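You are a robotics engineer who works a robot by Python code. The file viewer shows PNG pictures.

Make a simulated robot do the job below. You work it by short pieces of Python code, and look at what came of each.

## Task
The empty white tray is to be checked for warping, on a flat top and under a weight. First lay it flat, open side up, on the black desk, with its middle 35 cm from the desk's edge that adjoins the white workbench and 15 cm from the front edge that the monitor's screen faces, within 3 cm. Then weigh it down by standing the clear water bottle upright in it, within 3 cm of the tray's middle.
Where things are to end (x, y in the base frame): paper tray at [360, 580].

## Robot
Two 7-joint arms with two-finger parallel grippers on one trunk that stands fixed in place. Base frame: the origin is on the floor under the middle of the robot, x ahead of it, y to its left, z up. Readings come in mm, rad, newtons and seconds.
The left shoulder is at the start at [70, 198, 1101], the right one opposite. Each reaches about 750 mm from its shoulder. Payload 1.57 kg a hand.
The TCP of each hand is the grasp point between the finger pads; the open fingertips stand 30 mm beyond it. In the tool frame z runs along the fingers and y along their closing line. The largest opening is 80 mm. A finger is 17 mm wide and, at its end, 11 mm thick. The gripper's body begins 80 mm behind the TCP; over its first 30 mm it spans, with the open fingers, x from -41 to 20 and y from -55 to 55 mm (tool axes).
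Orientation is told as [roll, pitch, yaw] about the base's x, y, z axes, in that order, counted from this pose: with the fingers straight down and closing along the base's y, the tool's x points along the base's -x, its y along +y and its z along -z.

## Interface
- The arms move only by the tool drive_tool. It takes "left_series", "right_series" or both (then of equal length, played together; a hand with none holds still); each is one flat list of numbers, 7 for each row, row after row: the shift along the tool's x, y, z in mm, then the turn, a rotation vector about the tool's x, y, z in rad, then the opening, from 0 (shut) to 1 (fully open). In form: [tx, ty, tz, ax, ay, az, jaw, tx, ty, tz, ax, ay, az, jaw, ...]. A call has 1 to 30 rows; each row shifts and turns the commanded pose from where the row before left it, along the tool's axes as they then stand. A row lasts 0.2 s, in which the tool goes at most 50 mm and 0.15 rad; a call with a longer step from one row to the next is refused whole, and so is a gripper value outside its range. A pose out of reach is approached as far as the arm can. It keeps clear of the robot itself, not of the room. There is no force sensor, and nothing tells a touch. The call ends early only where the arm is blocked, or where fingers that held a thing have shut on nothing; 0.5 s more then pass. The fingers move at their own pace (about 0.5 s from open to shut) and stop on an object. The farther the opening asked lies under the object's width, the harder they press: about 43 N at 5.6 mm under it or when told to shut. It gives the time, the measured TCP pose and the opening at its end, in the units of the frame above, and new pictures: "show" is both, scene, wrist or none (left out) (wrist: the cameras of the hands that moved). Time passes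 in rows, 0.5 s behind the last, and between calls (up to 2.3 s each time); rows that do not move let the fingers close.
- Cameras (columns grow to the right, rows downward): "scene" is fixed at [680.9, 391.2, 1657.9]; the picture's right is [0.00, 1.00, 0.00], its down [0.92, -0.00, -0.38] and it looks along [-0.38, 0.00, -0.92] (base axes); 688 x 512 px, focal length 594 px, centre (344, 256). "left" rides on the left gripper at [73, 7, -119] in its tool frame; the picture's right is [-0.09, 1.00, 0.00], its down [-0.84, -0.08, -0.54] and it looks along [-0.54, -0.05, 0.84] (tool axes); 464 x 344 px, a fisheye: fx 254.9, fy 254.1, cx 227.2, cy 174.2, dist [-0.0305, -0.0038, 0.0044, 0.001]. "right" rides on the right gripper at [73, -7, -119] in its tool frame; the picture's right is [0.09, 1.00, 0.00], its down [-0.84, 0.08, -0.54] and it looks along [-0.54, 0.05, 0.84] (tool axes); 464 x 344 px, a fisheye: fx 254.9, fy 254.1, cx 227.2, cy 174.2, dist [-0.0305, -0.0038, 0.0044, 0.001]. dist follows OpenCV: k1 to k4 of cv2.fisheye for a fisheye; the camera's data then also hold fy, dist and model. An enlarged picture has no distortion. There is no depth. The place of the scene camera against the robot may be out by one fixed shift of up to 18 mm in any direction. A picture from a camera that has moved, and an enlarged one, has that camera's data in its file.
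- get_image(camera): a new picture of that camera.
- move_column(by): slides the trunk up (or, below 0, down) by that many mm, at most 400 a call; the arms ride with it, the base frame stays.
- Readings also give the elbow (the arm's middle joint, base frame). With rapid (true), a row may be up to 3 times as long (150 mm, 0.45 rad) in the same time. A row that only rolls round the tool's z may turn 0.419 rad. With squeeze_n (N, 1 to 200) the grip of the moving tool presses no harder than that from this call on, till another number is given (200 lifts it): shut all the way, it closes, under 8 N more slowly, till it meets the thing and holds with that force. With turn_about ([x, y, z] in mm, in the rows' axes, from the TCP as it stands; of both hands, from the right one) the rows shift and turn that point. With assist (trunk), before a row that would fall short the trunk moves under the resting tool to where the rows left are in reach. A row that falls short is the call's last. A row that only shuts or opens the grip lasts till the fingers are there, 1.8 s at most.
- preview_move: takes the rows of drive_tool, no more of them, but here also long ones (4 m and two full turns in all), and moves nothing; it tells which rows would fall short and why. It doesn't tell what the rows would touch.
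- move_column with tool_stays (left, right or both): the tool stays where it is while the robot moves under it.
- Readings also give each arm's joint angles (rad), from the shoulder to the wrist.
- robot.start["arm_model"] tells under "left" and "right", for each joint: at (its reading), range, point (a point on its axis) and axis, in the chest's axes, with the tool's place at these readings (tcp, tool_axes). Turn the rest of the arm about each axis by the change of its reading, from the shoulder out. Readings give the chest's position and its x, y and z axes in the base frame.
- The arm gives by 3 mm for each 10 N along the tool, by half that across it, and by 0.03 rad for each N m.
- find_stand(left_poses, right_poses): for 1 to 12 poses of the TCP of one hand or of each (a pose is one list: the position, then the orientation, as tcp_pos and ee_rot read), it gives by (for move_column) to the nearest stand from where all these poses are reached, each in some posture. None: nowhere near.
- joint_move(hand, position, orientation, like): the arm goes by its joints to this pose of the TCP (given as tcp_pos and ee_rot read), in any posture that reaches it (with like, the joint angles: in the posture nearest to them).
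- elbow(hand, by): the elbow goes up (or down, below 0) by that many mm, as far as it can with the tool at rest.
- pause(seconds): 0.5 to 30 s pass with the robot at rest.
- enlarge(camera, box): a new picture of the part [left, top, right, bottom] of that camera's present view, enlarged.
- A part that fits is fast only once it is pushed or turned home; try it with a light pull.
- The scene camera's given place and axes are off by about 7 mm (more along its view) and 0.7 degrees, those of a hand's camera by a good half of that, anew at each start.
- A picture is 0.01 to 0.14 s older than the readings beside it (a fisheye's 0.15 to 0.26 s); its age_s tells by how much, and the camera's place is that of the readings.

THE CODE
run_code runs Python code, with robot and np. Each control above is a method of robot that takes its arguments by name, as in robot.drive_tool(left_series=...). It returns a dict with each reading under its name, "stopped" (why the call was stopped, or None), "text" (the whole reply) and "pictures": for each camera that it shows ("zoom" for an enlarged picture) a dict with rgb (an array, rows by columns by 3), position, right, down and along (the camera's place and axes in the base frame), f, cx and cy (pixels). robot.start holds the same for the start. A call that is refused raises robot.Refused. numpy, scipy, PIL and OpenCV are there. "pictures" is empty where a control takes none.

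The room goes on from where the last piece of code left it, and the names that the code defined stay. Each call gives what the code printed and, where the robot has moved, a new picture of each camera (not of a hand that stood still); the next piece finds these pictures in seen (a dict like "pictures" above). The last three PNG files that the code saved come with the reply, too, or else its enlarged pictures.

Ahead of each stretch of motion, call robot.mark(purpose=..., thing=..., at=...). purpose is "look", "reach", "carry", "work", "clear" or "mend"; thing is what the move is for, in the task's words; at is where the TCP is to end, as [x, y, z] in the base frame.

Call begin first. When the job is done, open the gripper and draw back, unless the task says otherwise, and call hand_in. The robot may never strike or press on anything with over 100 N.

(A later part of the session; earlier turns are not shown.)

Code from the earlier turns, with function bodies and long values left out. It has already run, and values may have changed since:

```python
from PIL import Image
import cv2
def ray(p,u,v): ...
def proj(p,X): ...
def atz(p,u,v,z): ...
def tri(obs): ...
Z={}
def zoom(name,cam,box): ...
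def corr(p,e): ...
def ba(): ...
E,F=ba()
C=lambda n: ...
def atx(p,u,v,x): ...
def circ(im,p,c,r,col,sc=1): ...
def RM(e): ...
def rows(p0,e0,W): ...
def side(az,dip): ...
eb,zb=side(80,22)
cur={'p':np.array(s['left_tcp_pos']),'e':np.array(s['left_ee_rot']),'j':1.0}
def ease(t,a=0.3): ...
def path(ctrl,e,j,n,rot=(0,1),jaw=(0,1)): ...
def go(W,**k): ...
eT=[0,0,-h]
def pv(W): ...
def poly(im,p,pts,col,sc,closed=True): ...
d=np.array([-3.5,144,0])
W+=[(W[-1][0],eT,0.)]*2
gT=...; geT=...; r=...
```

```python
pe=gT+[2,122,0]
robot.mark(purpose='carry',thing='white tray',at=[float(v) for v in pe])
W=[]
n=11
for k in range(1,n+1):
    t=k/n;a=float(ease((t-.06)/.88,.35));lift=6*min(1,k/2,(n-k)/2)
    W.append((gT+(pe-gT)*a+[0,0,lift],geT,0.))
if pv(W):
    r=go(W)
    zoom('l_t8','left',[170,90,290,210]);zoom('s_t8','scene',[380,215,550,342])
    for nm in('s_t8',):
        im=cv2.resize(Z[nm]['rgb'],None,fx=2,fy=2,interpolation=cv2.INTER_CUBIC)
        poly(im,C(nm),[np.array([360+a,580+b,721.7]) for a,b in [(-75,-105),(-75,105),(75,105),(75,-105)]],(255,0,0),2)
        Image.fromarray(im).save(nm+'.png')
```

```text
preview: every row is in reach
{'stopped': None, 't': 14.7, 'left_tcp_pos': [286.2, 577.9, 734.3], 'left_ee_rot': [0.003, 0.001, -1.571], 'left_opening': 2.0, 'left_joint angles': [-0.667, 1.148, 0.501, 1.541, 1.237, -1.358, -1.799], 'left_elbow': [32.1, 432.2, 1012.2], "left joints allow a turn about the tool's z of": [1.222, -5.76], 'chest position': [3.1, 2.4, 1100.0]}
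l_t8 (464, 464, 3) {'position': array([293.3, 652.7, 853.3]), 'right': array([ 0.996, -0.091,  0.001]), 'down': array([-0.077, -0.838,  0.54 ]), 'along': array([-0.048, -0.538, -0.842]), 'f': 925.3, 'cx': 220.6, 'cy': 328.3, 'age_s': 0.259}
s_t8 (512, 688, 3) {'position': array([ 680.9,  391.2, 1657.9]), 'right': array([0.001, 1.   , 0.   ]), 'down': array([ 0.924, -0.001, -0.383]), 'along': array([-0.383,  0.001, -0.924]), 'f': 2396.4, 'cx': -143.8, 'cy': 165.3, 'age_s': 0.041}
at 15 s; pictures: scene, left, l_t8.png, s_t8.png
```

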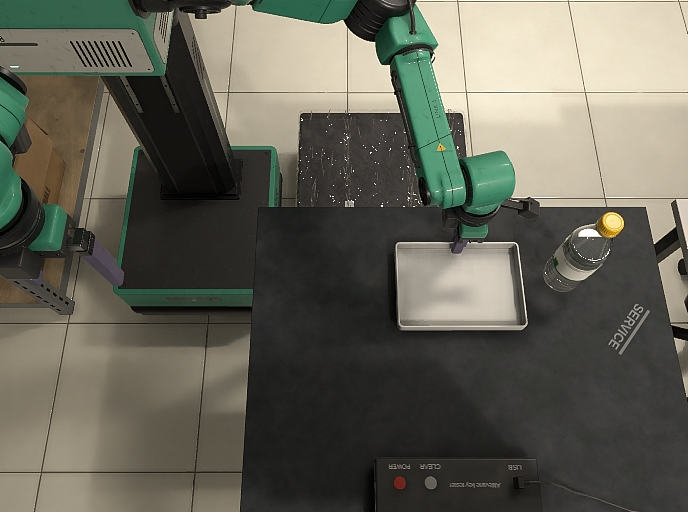

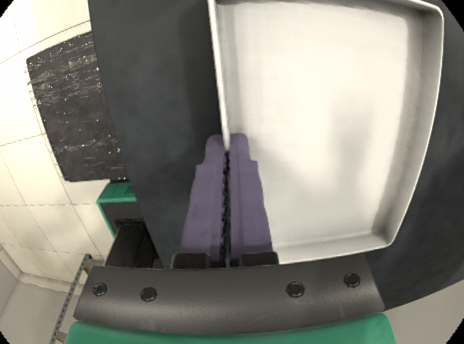

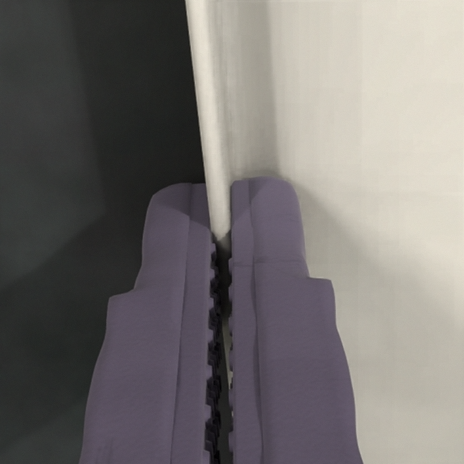

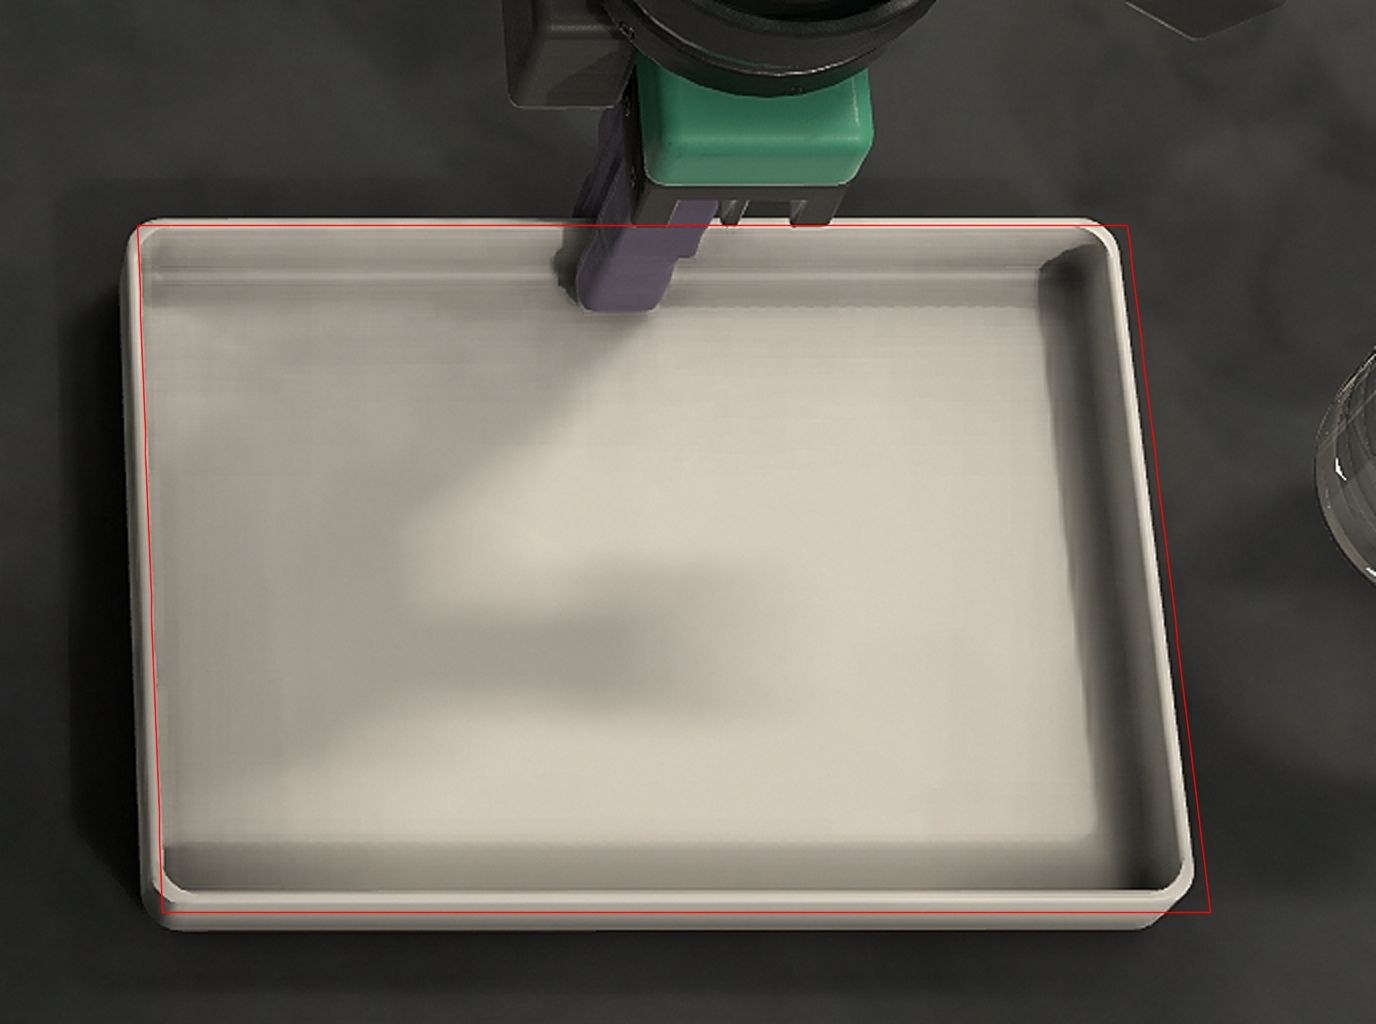

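```python
B=np.array([336,755.3,795.])
p0=cur['p'].copy();save=dict(cur)
W1=[(p0,cur['e'],.3),(p0+[0,0,10],eT,.3),(p0+[0,1,32],eT,.35)]
cur.update(p=W1[-1][0],e=np.array(eT),j=.35)
W2=path([p0+[2,12,75],B-125*zb,B-85*zb],eb,1.,11,jaw=(0,.6))
cur.update(save)
for q,e,j in W2:
    R=RM(e);pts=[q+R@np.array(v) for v in [(110,7,-130),(73,7,-110),(0,j*40,30),(0,-j*40,30)]]
    print(q.round(),[round(float(np.hypot(*(p-B)[:2]))) for p in pts],round(pts[2][2]))
if pv(W1+W2+[(B,eb,1)]):
    robot.mark(purpose='clear',thing='white tray',at=[float(v) for v in W1[-1][0]])
    r=go(W1)
    if r['stopped'] is None:
        robot.mark(purpose='reach',thing='clear water bottle',at=[float(v) for v in B])
        r=go(W2)
        zoom('l_b1','left',[80,0,380,300]);zoom('s_b1','scene',[470,180,660,322])
        for nm in('l_b1','s_b1'):
            im=cv2.resize(Z[nm]['rgb'],None,fx=2,fy=2,interpolation=cv2.INTER_CUBIC)
            for z,rr in [(915,15),(795,32.5),(708,32.5)]: circ(im,C(nm),[336,755.3,z],rr,(255,0,0),2)
            Image.fromarray(im).save(nm+'.png')
```

```text
[286. 580. 769.] [82, 114, 178, 187] 739
[287. 582. 776.] [90, 122, 172, 183] 747
[289. 588. 788.] [102, 131, 162, 174] 759
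[294. 598. 801.] [111, 137, 148, 161] 774
[299. 610. 812.] [120, 141, 133, 145] 787
[305. 624. 821.] [128, 144, 117, 128] 799
[311. 639. 828.] [134, 146, 101, 109] 808
[316. 655. 830.] [141, 147, 85, 90] 813
[320. 668. 830.] [149, 150, 73, 75] 816
[322. 675. 828.] [156, 153, 67, 67] 816
[322. 678. 827.] [158, 154, 65, 65] 816
preview: every row is in reach
{'stopped': None, 't': 16.0, 'left_tcp_pos': [286.0, 581.2, 765.7], 'left_ee_rot': [0.001, 0.001, -1.571], 'left_opening': 28.2, 'left_joint angles': [-0.696, 1.129, 0.632, 1.595, 1.23, -1.466, -1.803], 'left_elbow': [28.6, 429.0, 1016.0], "left joints allow a turn about the tool's z of": [1.222, -5.934], 'chest position': [2.9, 2.2, 1100.0]}
{'stopped': None, 't': 18.6, 'left_tcp_pos': [323.8, 678.4, 825.0], 'left_ee_rot': [-0.002, 1.19, -1.748], 'left_opening': 79.4, 'left_joint angles': [-0.785, 1.147, 0.25, 1.627, -0.154, -1.185, -1.127], 'left_elbow': [19.9, 429.5, 1012.6], "left joints allow a turn about the tool's z of": [2.094, -6.283], 'chest position': [3.1, 2.4, 1099.6]}
l_b1 (464, 464, 3) {'position': array([316.7, 594.6, 938.4]), 'right': array([ 0.974, -0.209, -0.084]), 'down': array([-0.219, -0.789, -0.574]), 'along': array([ 0.053,  0.578, -0.814]), 'f': 267.0, 'cx': 225.6, 'cy': 281.7, 'age_s': 0.258}
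s_b1 (512, 688, 3) {'position': array([ 680.9,  391.2, 1657.9]), 'right': array([0.001, 1.   , 0.   ]), 'down': array([ 0.924, -0.001, -0.383]), 'along': array([-0.383,  0.001, -0.924]), 'f': 2143.3, 'cx': -452.8, 'cy': 274.0, 'age_s': 0.04}
at 19 s; pictures: scene, left, l_b1.png, s_b1.png
```

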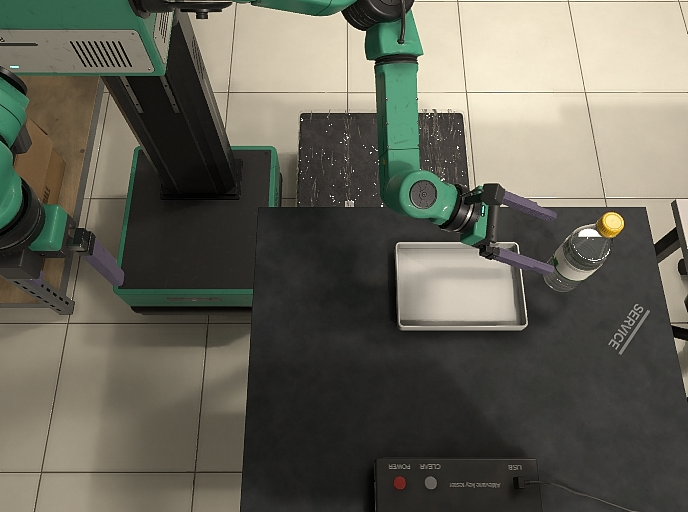

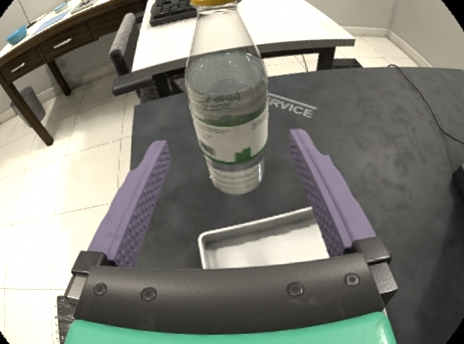

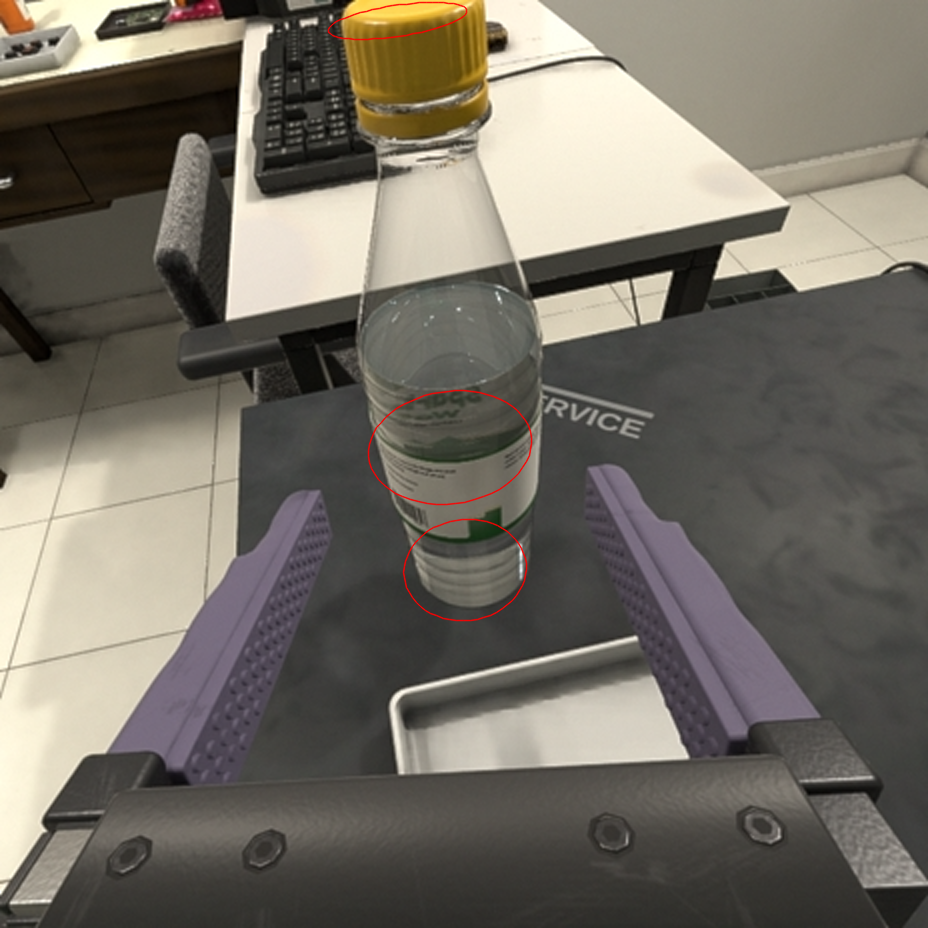

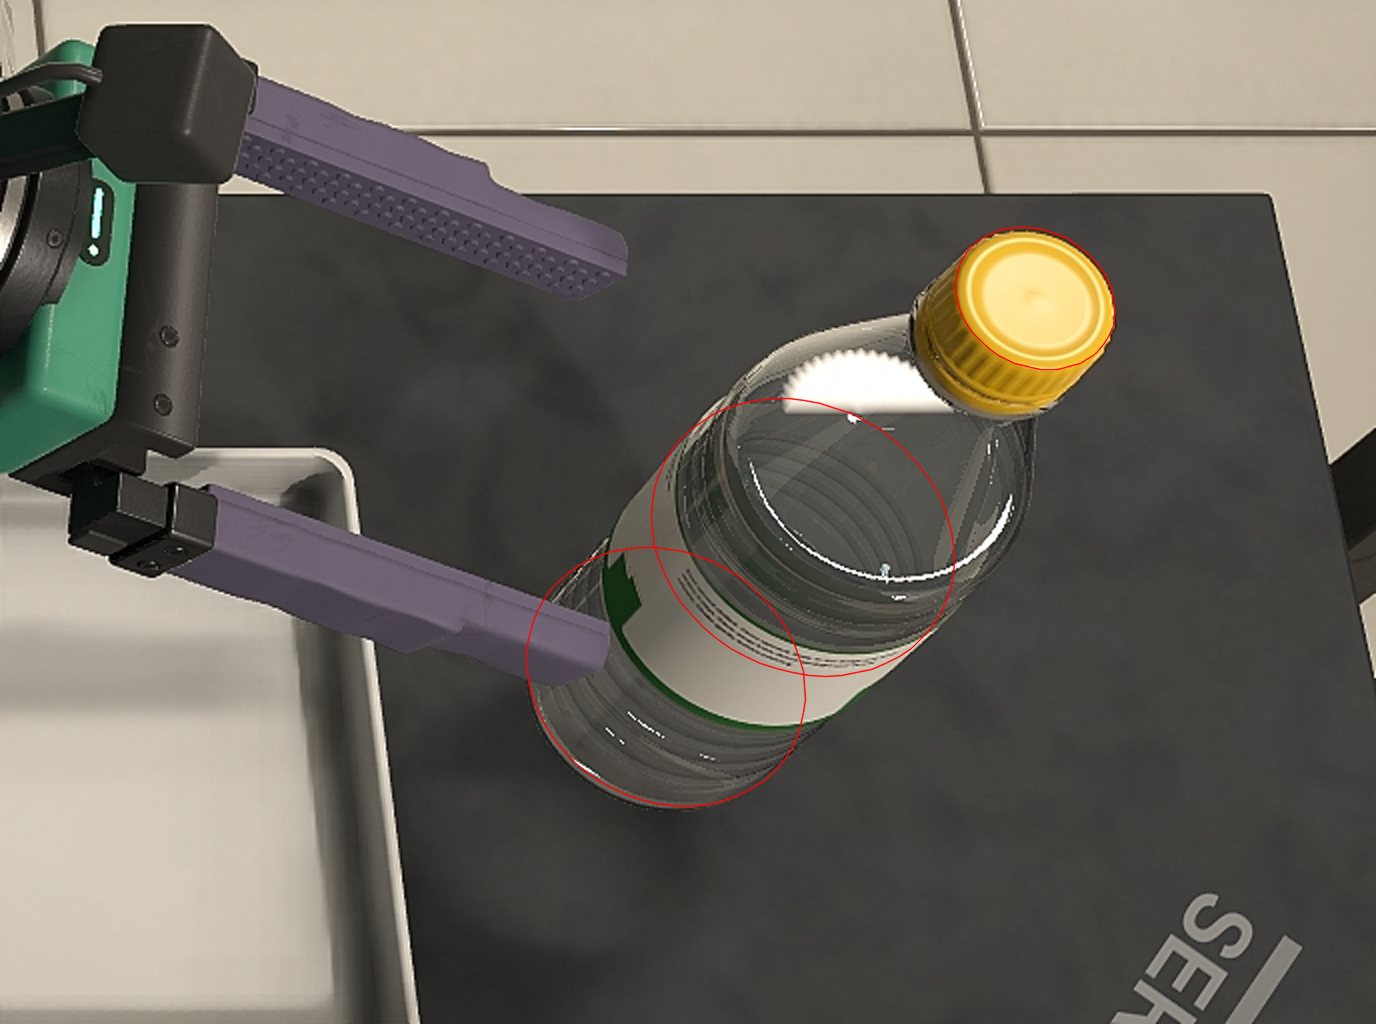

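```python
B=np.array([339,756,791.])
robot.mark(purpose='reach',thing='clear water bottle',at=[float(v) for v in B])
W=path([B-55*zb,B],eb,1.,6)
W+=[(B,eb,0.)]*2
if pv(W):
    r=go(W,squeeze_n=32);gB=cur['p'].copy();geB=cur['e'].copy()
    zoom('l_b2','left',[80,0,380,300]);zoom('s_b2','scene',[470,180,660,322])
```

```text
preview: every row is in reach
{'stopped': None, 't': 22.8, 'left_tcp_pos': [339.5, 755.2, 792.5], 'left_ee_rot': [-0.015, 1.179, -1.757], 'left_opening': 58.8, 'left_joint angles': [-0.209, 1.185, -0.286, 1.089, -0.124, -0.876, -1.091], 'left_elbow': [75.5, 426.1, 994.1], "left joints allow a turn about the tool's z of": [2.094, -5.061], 'chest position': [1.2, 2.6, 1100.7]}
l_b2 (464, 464, 3) {'position': array([332.8, 673.7, 904.9]), 'right': array([ 0.975, -0.205, -0.091]), 'down': array([-0.22 , -0.793, -0.568]), 'along': array([ 0.044,  0.574, -0.818]), 'f': 267.0, 'cx': 225.6, 'cy': 281.7, 'age_s': 0.258}
s_b2 (512, 688, 3) {'position': array([ 680.9,  391.2, 1657.9]), 'right': array([0.001, 1.   , 0.   ]), 'down': array([ 0.924, -0.001, -0.383]), 'along': array([-0.383,  0.001, -0.924]), 'f': 2143.3, 'cx': -452.8, 'cy': 274.0, 'age_s': 0.041}
at 23 s; pictures: scene, left, l_b2.png, s_b2.png
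```

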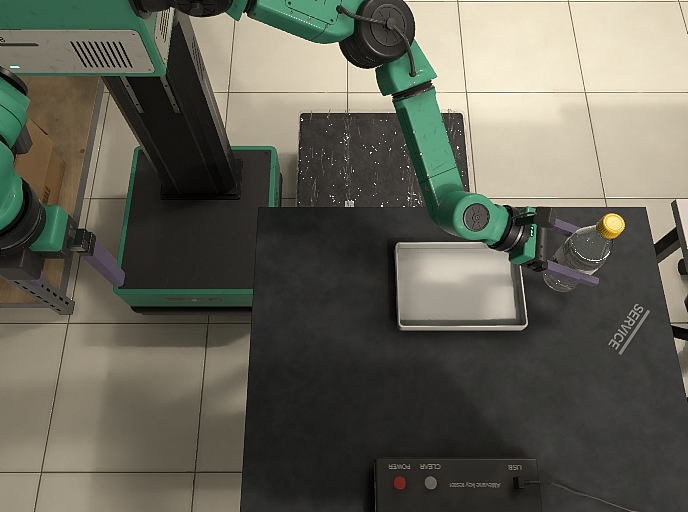

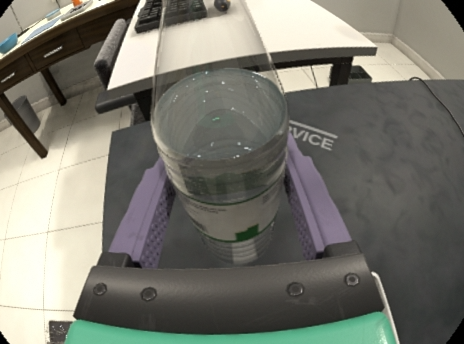

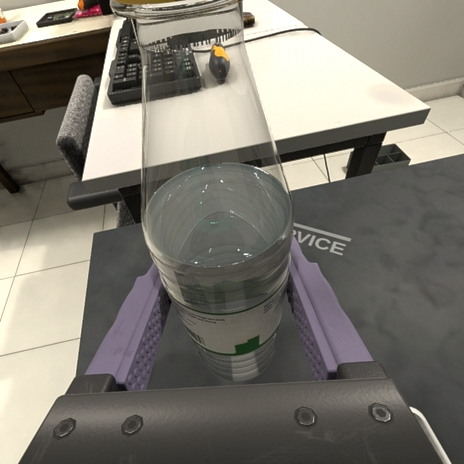

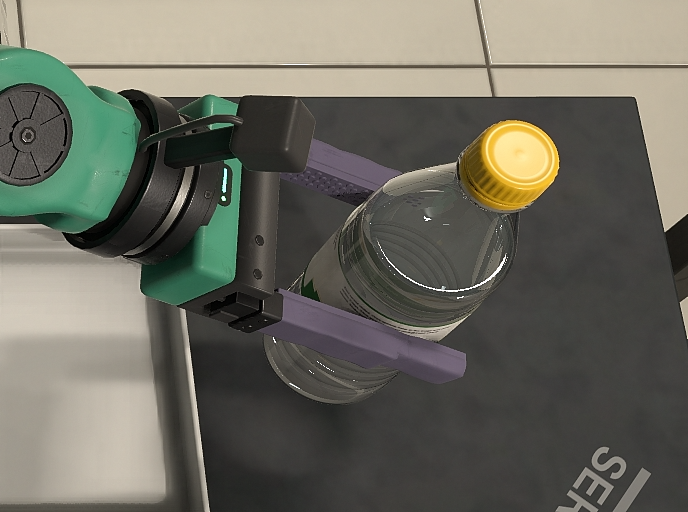

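```python
Tg=np.array([358.5,576.5,gB[2]+2.5])
robot.mark(purpose='carry',thing='clear water bottle',at=[float(v) for v in Tg])
W=path([gB+[0,0,50],gB+[0,-5,55],Tg+[0,0,50],Tg+[0,0,8]],geB,0.,14)
print([(int(w[0][1]),int(w[0][2]-gB[2])) for w in W])
if pv(W):
    r=go(W)
    zoom('l_b3','left',[80,0,380,300]);zoom('s_b3','scene',[370,200,560,342])
    im=cv2.resize(Z['s_b3']['rgb'],None,fx=2,fy=2,interpolation=cv2.INTER_CUBIC)
    dz=cur['p'][2]-gB[2]
    for z,rr in [(915,15),(708,32.5)]: circ(im,C('s_b3'),[358,577,z+dz],rr,(255,0,0),2)
    Image.fromarray(im).save('s_b3.png')
```

```text
[(755, 2), (754, 10), (752, 24), (740, 38), (719, 44), (697, 46), (674, 46), (652, 44), (630, 41), (608, 35), (590, 28), (580, 20), (576, 13), (576, 10)]
preview: every row is in reach
{'stopped': None, 't': 25.9, 'left_tcp_pos': [359.3, 573.7, 802.6], 'left_ee_rot': [-0.005, 1.183, -1.748], 'left_opening': 58.8, 'left_joint angles': [-0.363, 1.194, -0.302, 1.777, -0.143, -1.52, -1.007], 'left_elbow': [60.4, 427.7, 998.6], "left joints allow a turn about the tool's z of": [2.094, -5.061], 'chest position': [4.4, 2.6, 1100.2]}
l_b3 (464, 464, 3) {'position': array([352.2, 492.1, 914.6]), 'right': array([ 0.975, -0.206, -0.088]), 'down': array([-0.219, -0.792, -0.569]), 'along': array([ 0.047,  0.574, -0.817]), 'f': 267.0, 'cx': 225.6, 'cy': 281.7, 'age_s': 0.238}
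s_b3 (512, 688, 3) {'position': array([ 680.9,  391.2, 1657.9]), 'right': array([0.001, 1.   , 0.   ]), 'down': array([ 0.924, -0.001, -0.383]), 'along': array([-0.383,  0.001, -0.924]), 'f': 2143.3, 'cx': -92.3, 'cy': 201.9, 'age_s': 0.02}
at 26 s; pictures: scene, left, l_b3.png, s_b3.png
```

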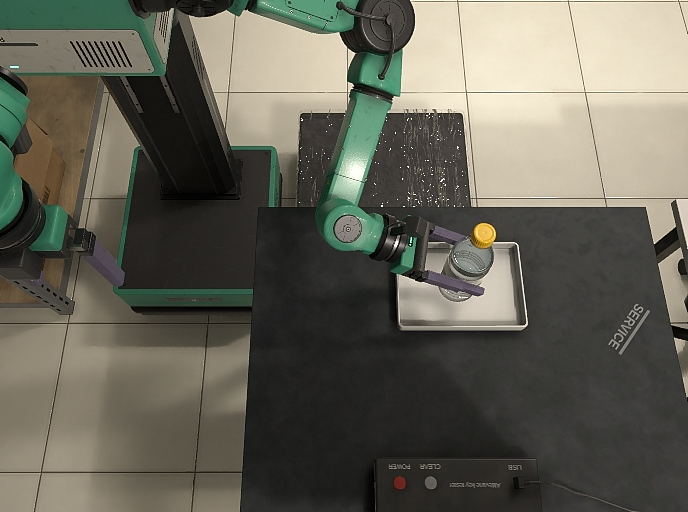

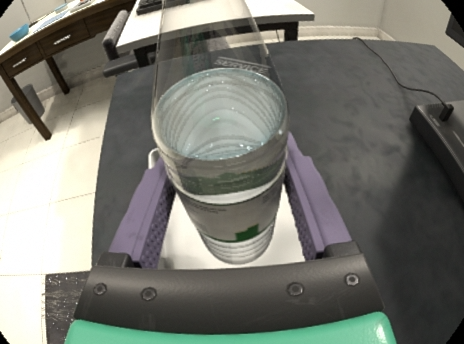

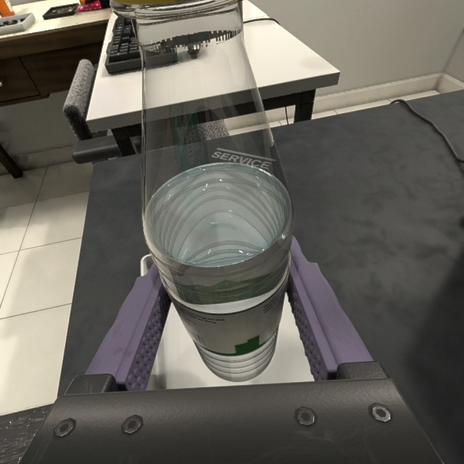

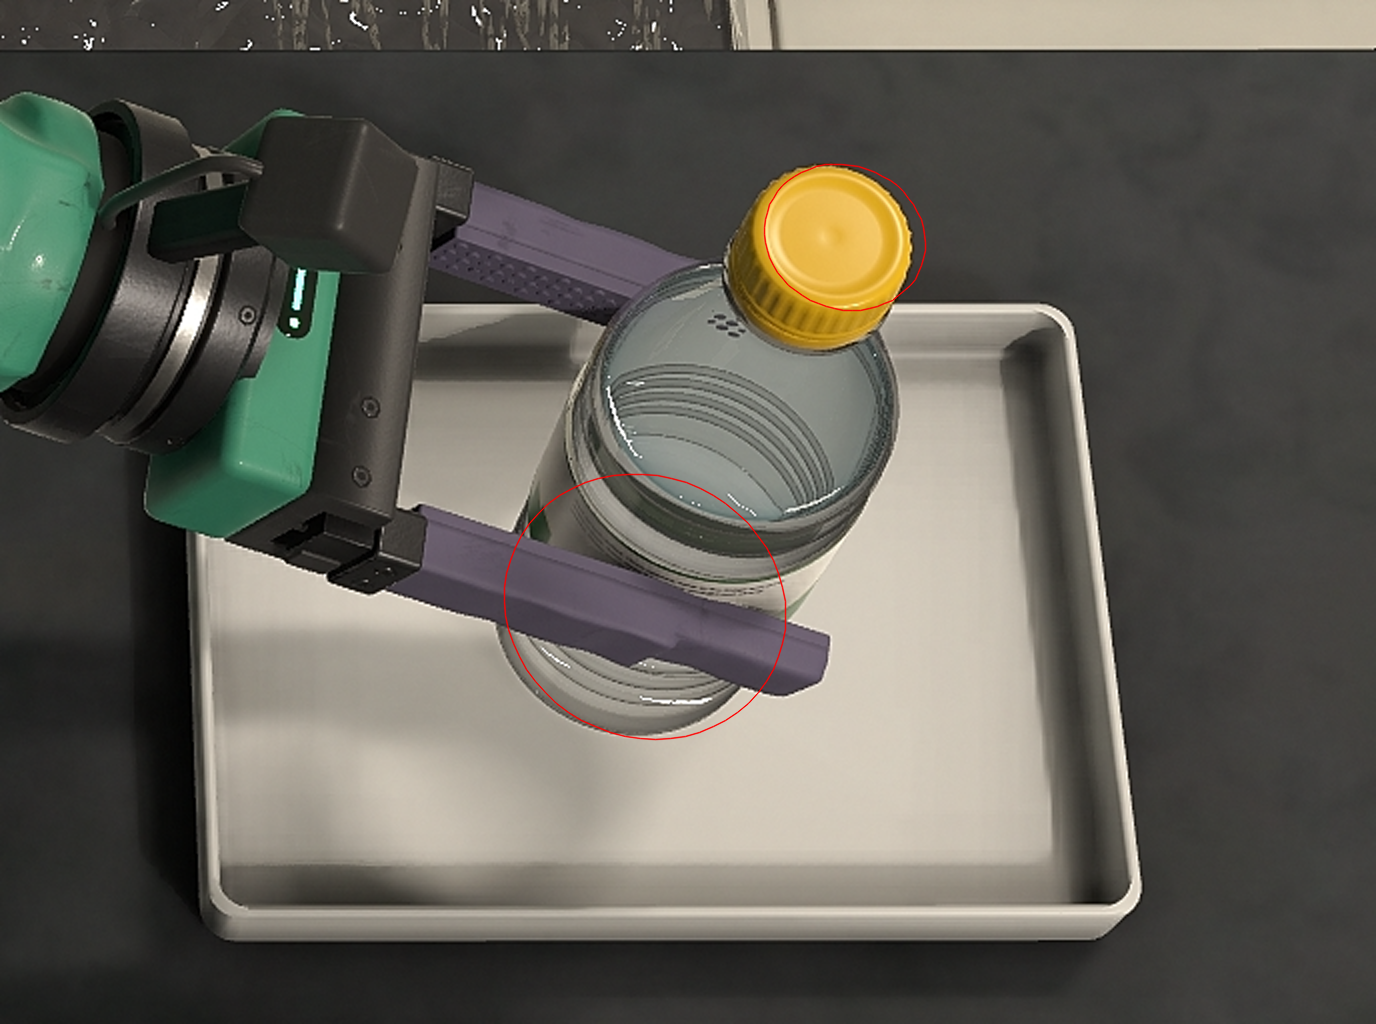

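```python
e=cur['e'].copy();q=np.array([359.3,575.5,794.3])
W=path([q],e,0.,3)+[(q,e,0.)]
r=go(W)
if r['stopped'] is None:
    robot.mark(purpose='clear',thing='clear water bottle',at=[float(v) for v in q-125*zb+[0,0,10]])
    r=go([(cur['p'],cur['e'],.8),(cur['p'],cur['e'],1.)])
    zoom('s_b4','scene',[370,200,560,342])
```

```text
{'stopped': None, 't': 26.8, 'left_tcp_pos': [357.9, 576.6, 796.8], 'left_ee_rot': [0.001, 1.186, -1.74], 'left_opening': 58.8, 'left_joint angles': [-0.351, 1.182, -0.319, 1.749, -0.159, -1.503, -0.997], 'left_elbow': [58.7, 427.8, 993.5], "left joints allow a turn about the tool's z of": [2.269, -4.887], 'chest position': [2.9, 1.1, 1099.8]}
{'stopped': None, 't': 28.0, 'left_tcp_pos': [356.2, 576.7, 794.0], 'left_ee_rot': [-0.003, 1.185, -1.747], 'left_opening': 80.0, 'left_joint angles': [-0.351, 1.18, -0.323, 1.745, -0.159, -1.499, -0.995], 'left_elbow': [59.3, 426.7, 992.7], "left joints allow a turn about the tool's z of": [2.269, -5.061], 'chest position': [2.8, 1.5, 1099.7]}
s_b4 (512, 688, 3) {'position': array([ 680.9,  391.2, 1657.9]), 'right': array([0.001, 1.   , 0.   ]), 'down': array([ 0.924, -0.001, -0.383]), 'along': array([-0.383,  0.001, -0.924]), 'f': 2143.3, 'cx': -92.3, 'cy': 201.9, 'age_s': 0.028}
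at 28 s; pictures: scene, left, s_b4.png
```

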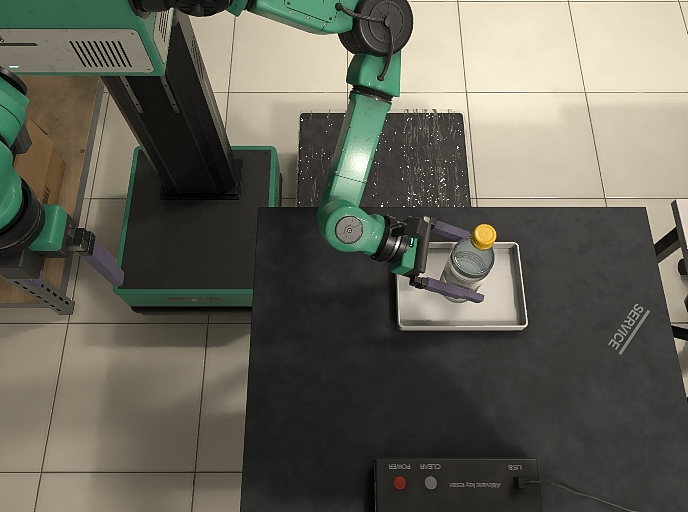

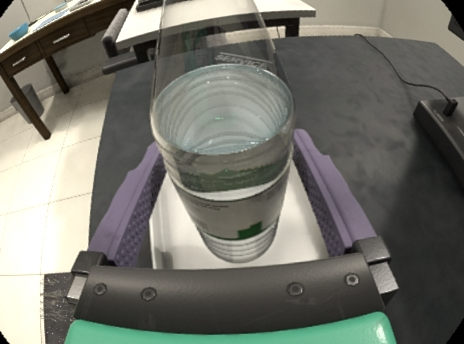

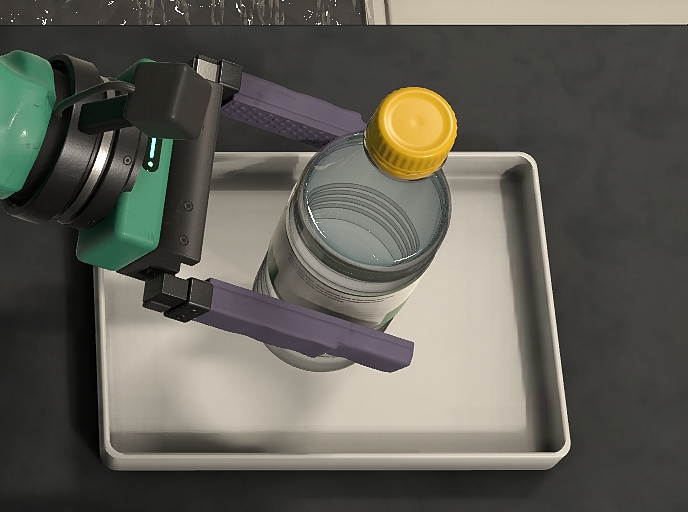

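```python
end=cur['p']-125*RM(cur['e'])[:,2]+[0,0,10]
robot.mark(purpose='clear',thing='clear water bottle',at=[float(v) for v in end])
W=path([end],cur['e'],1.,7)
if pv(W):
    r=go(W)
    zoom('l_e','left',[80,0,380,300]);zoom('s_e','scene',[370,200,560,342])
    for nm in('l_e','s_e'):
        im=cv2.resize(Z[nm]['rgb'],None,fx=2,fy=2,interpolation=cv2.INTER_CUBIC)
        for z,rr in [(918,15),(711,32.5)]: circ(im,C(nm),[358,577,z],rr,(255,0,0),2)
        poly(im,C(nm),[np.array([358+a,577+b,721.7]) for a,b in [(-75,-105),(-75,105),(75,105),(75,-105)]],(255,0,0),2)
        Image.fromarray(im).save(nm+'.png')
    print('from workbench edge',F['dL'][1]-577,'from front edge',358-F['dL'][0])
```

```text
preview: every row is in reach
{'stopped': None, 't': 30.4, 'left_tcp_pos': [338.3, 464.2, 852.1], 'left_ee_rot': [-0.003, 1.186, -1.746], 'left_opening': 80.0, 'left_joint angles': [-0.312, 1.127, -0.377, 2.168, -0.22, -1.946, -1.079], 'left_elbow': [59.1, 420.1, 983.6], "left joints allow a turn about the tool's z of": [2.094, -4.887], 'chest position': [2.8, 1.1, 1099.7]}
l_e (464, 464, 3) {'position': array([331.5, 380.4, 964.4]), 'right': array([ 0.975, -0.206, -0.086]), 'down': array([-0.217, -0.792, -0.57 ]), 'along': array([ 0.049,  0.575, -0.817]), 'f': 267.0, 'cx': 225.6, 'cy': 281.7, 'age_s': 0.256}
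s_e (512, 688, 3) {'position': array([ 680.9,  391.2, 1657.9]), 'right': array([0.001, 1.   , 0.   ]), 'down': array([ 0.924, -0.001, -0.383]), 'along': array([-0.383,  0.001, -0.924]), 'f': 2143.3, 'cx': -92.3, 'cy': 201.9, 'age_s': 0.038}
from workbench edge 351.2558009175998 from front edge 153.50944254882515
at 30 s; pictures: scene, left, l_e.png, s_e.png
```

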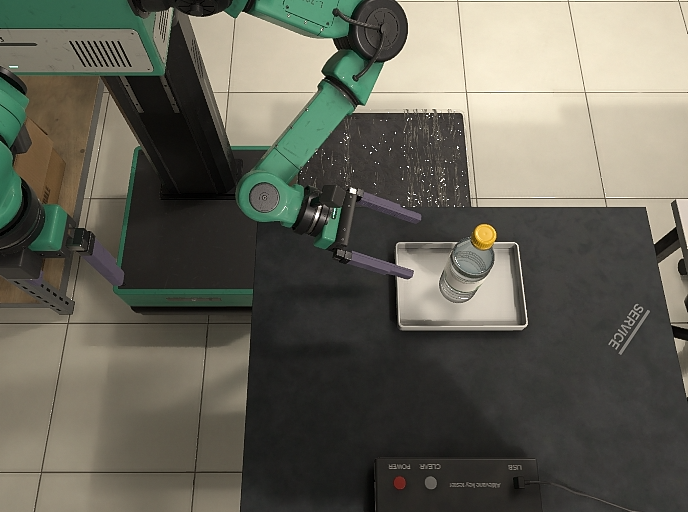

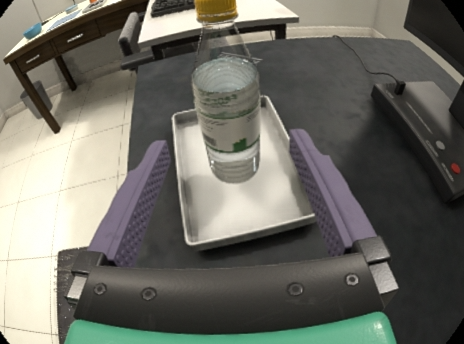

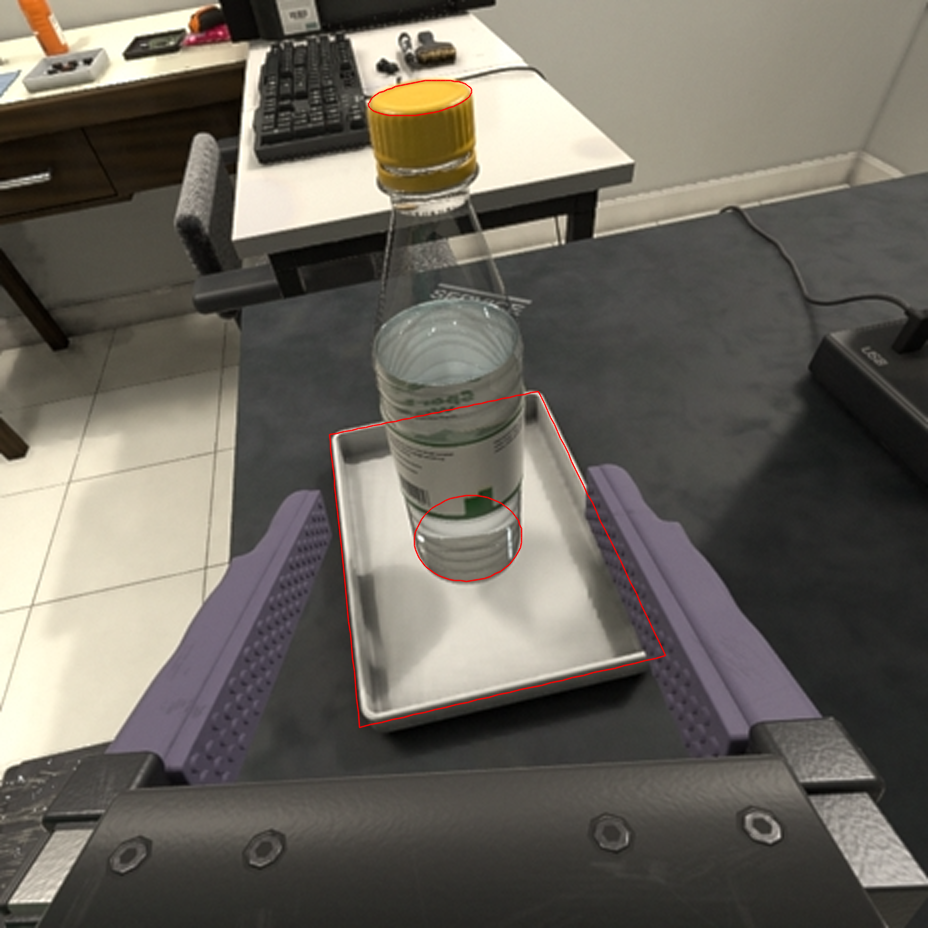

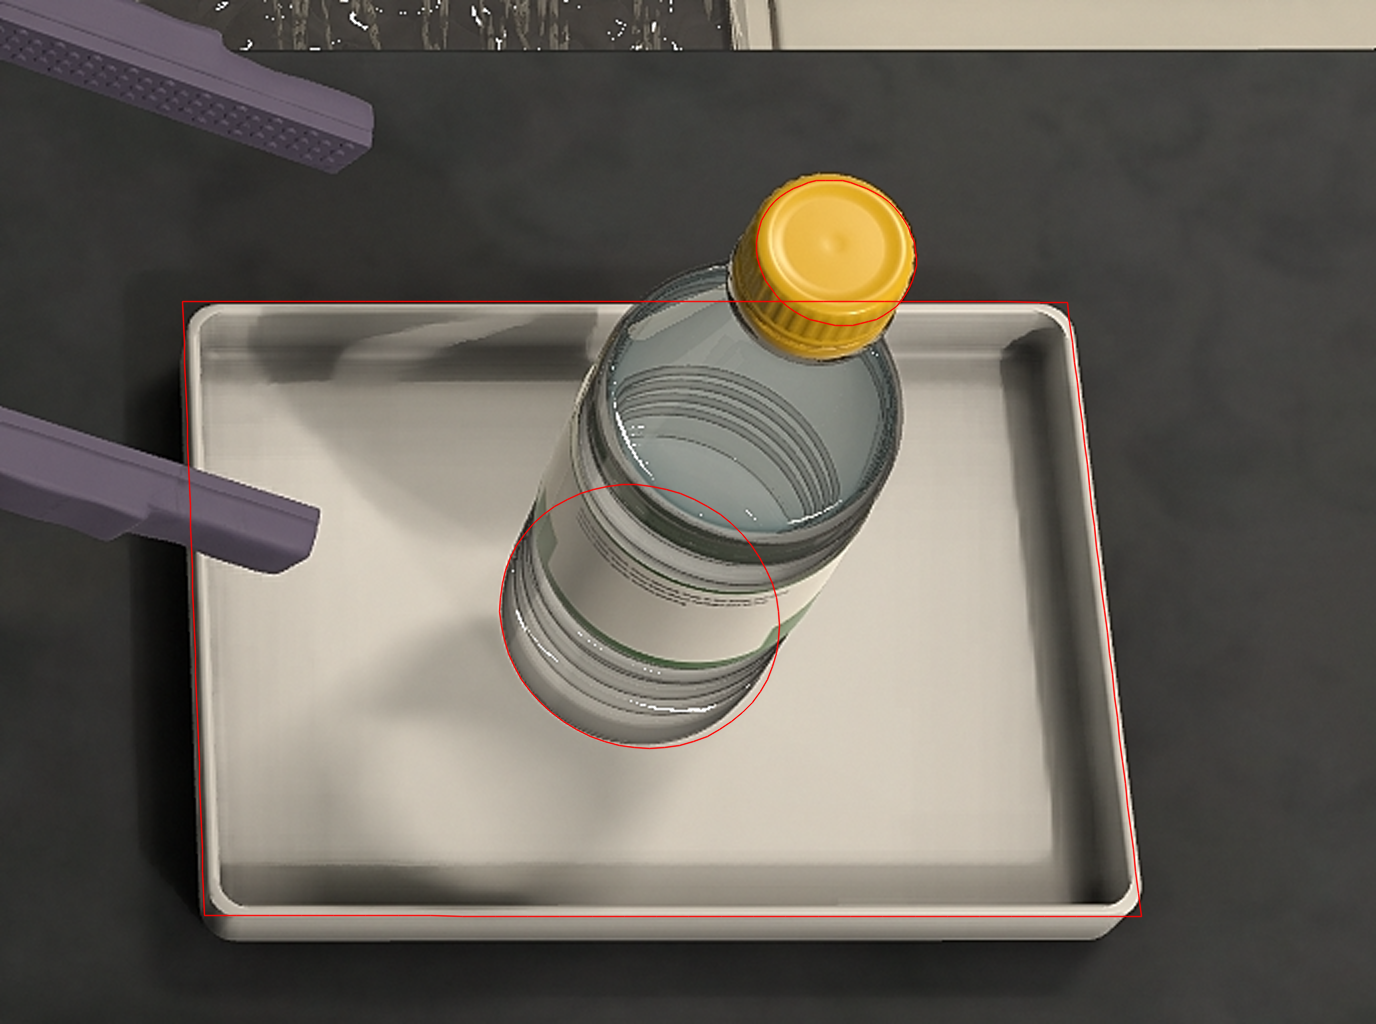

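Request:
hand_in()

```text
Handed in.
```

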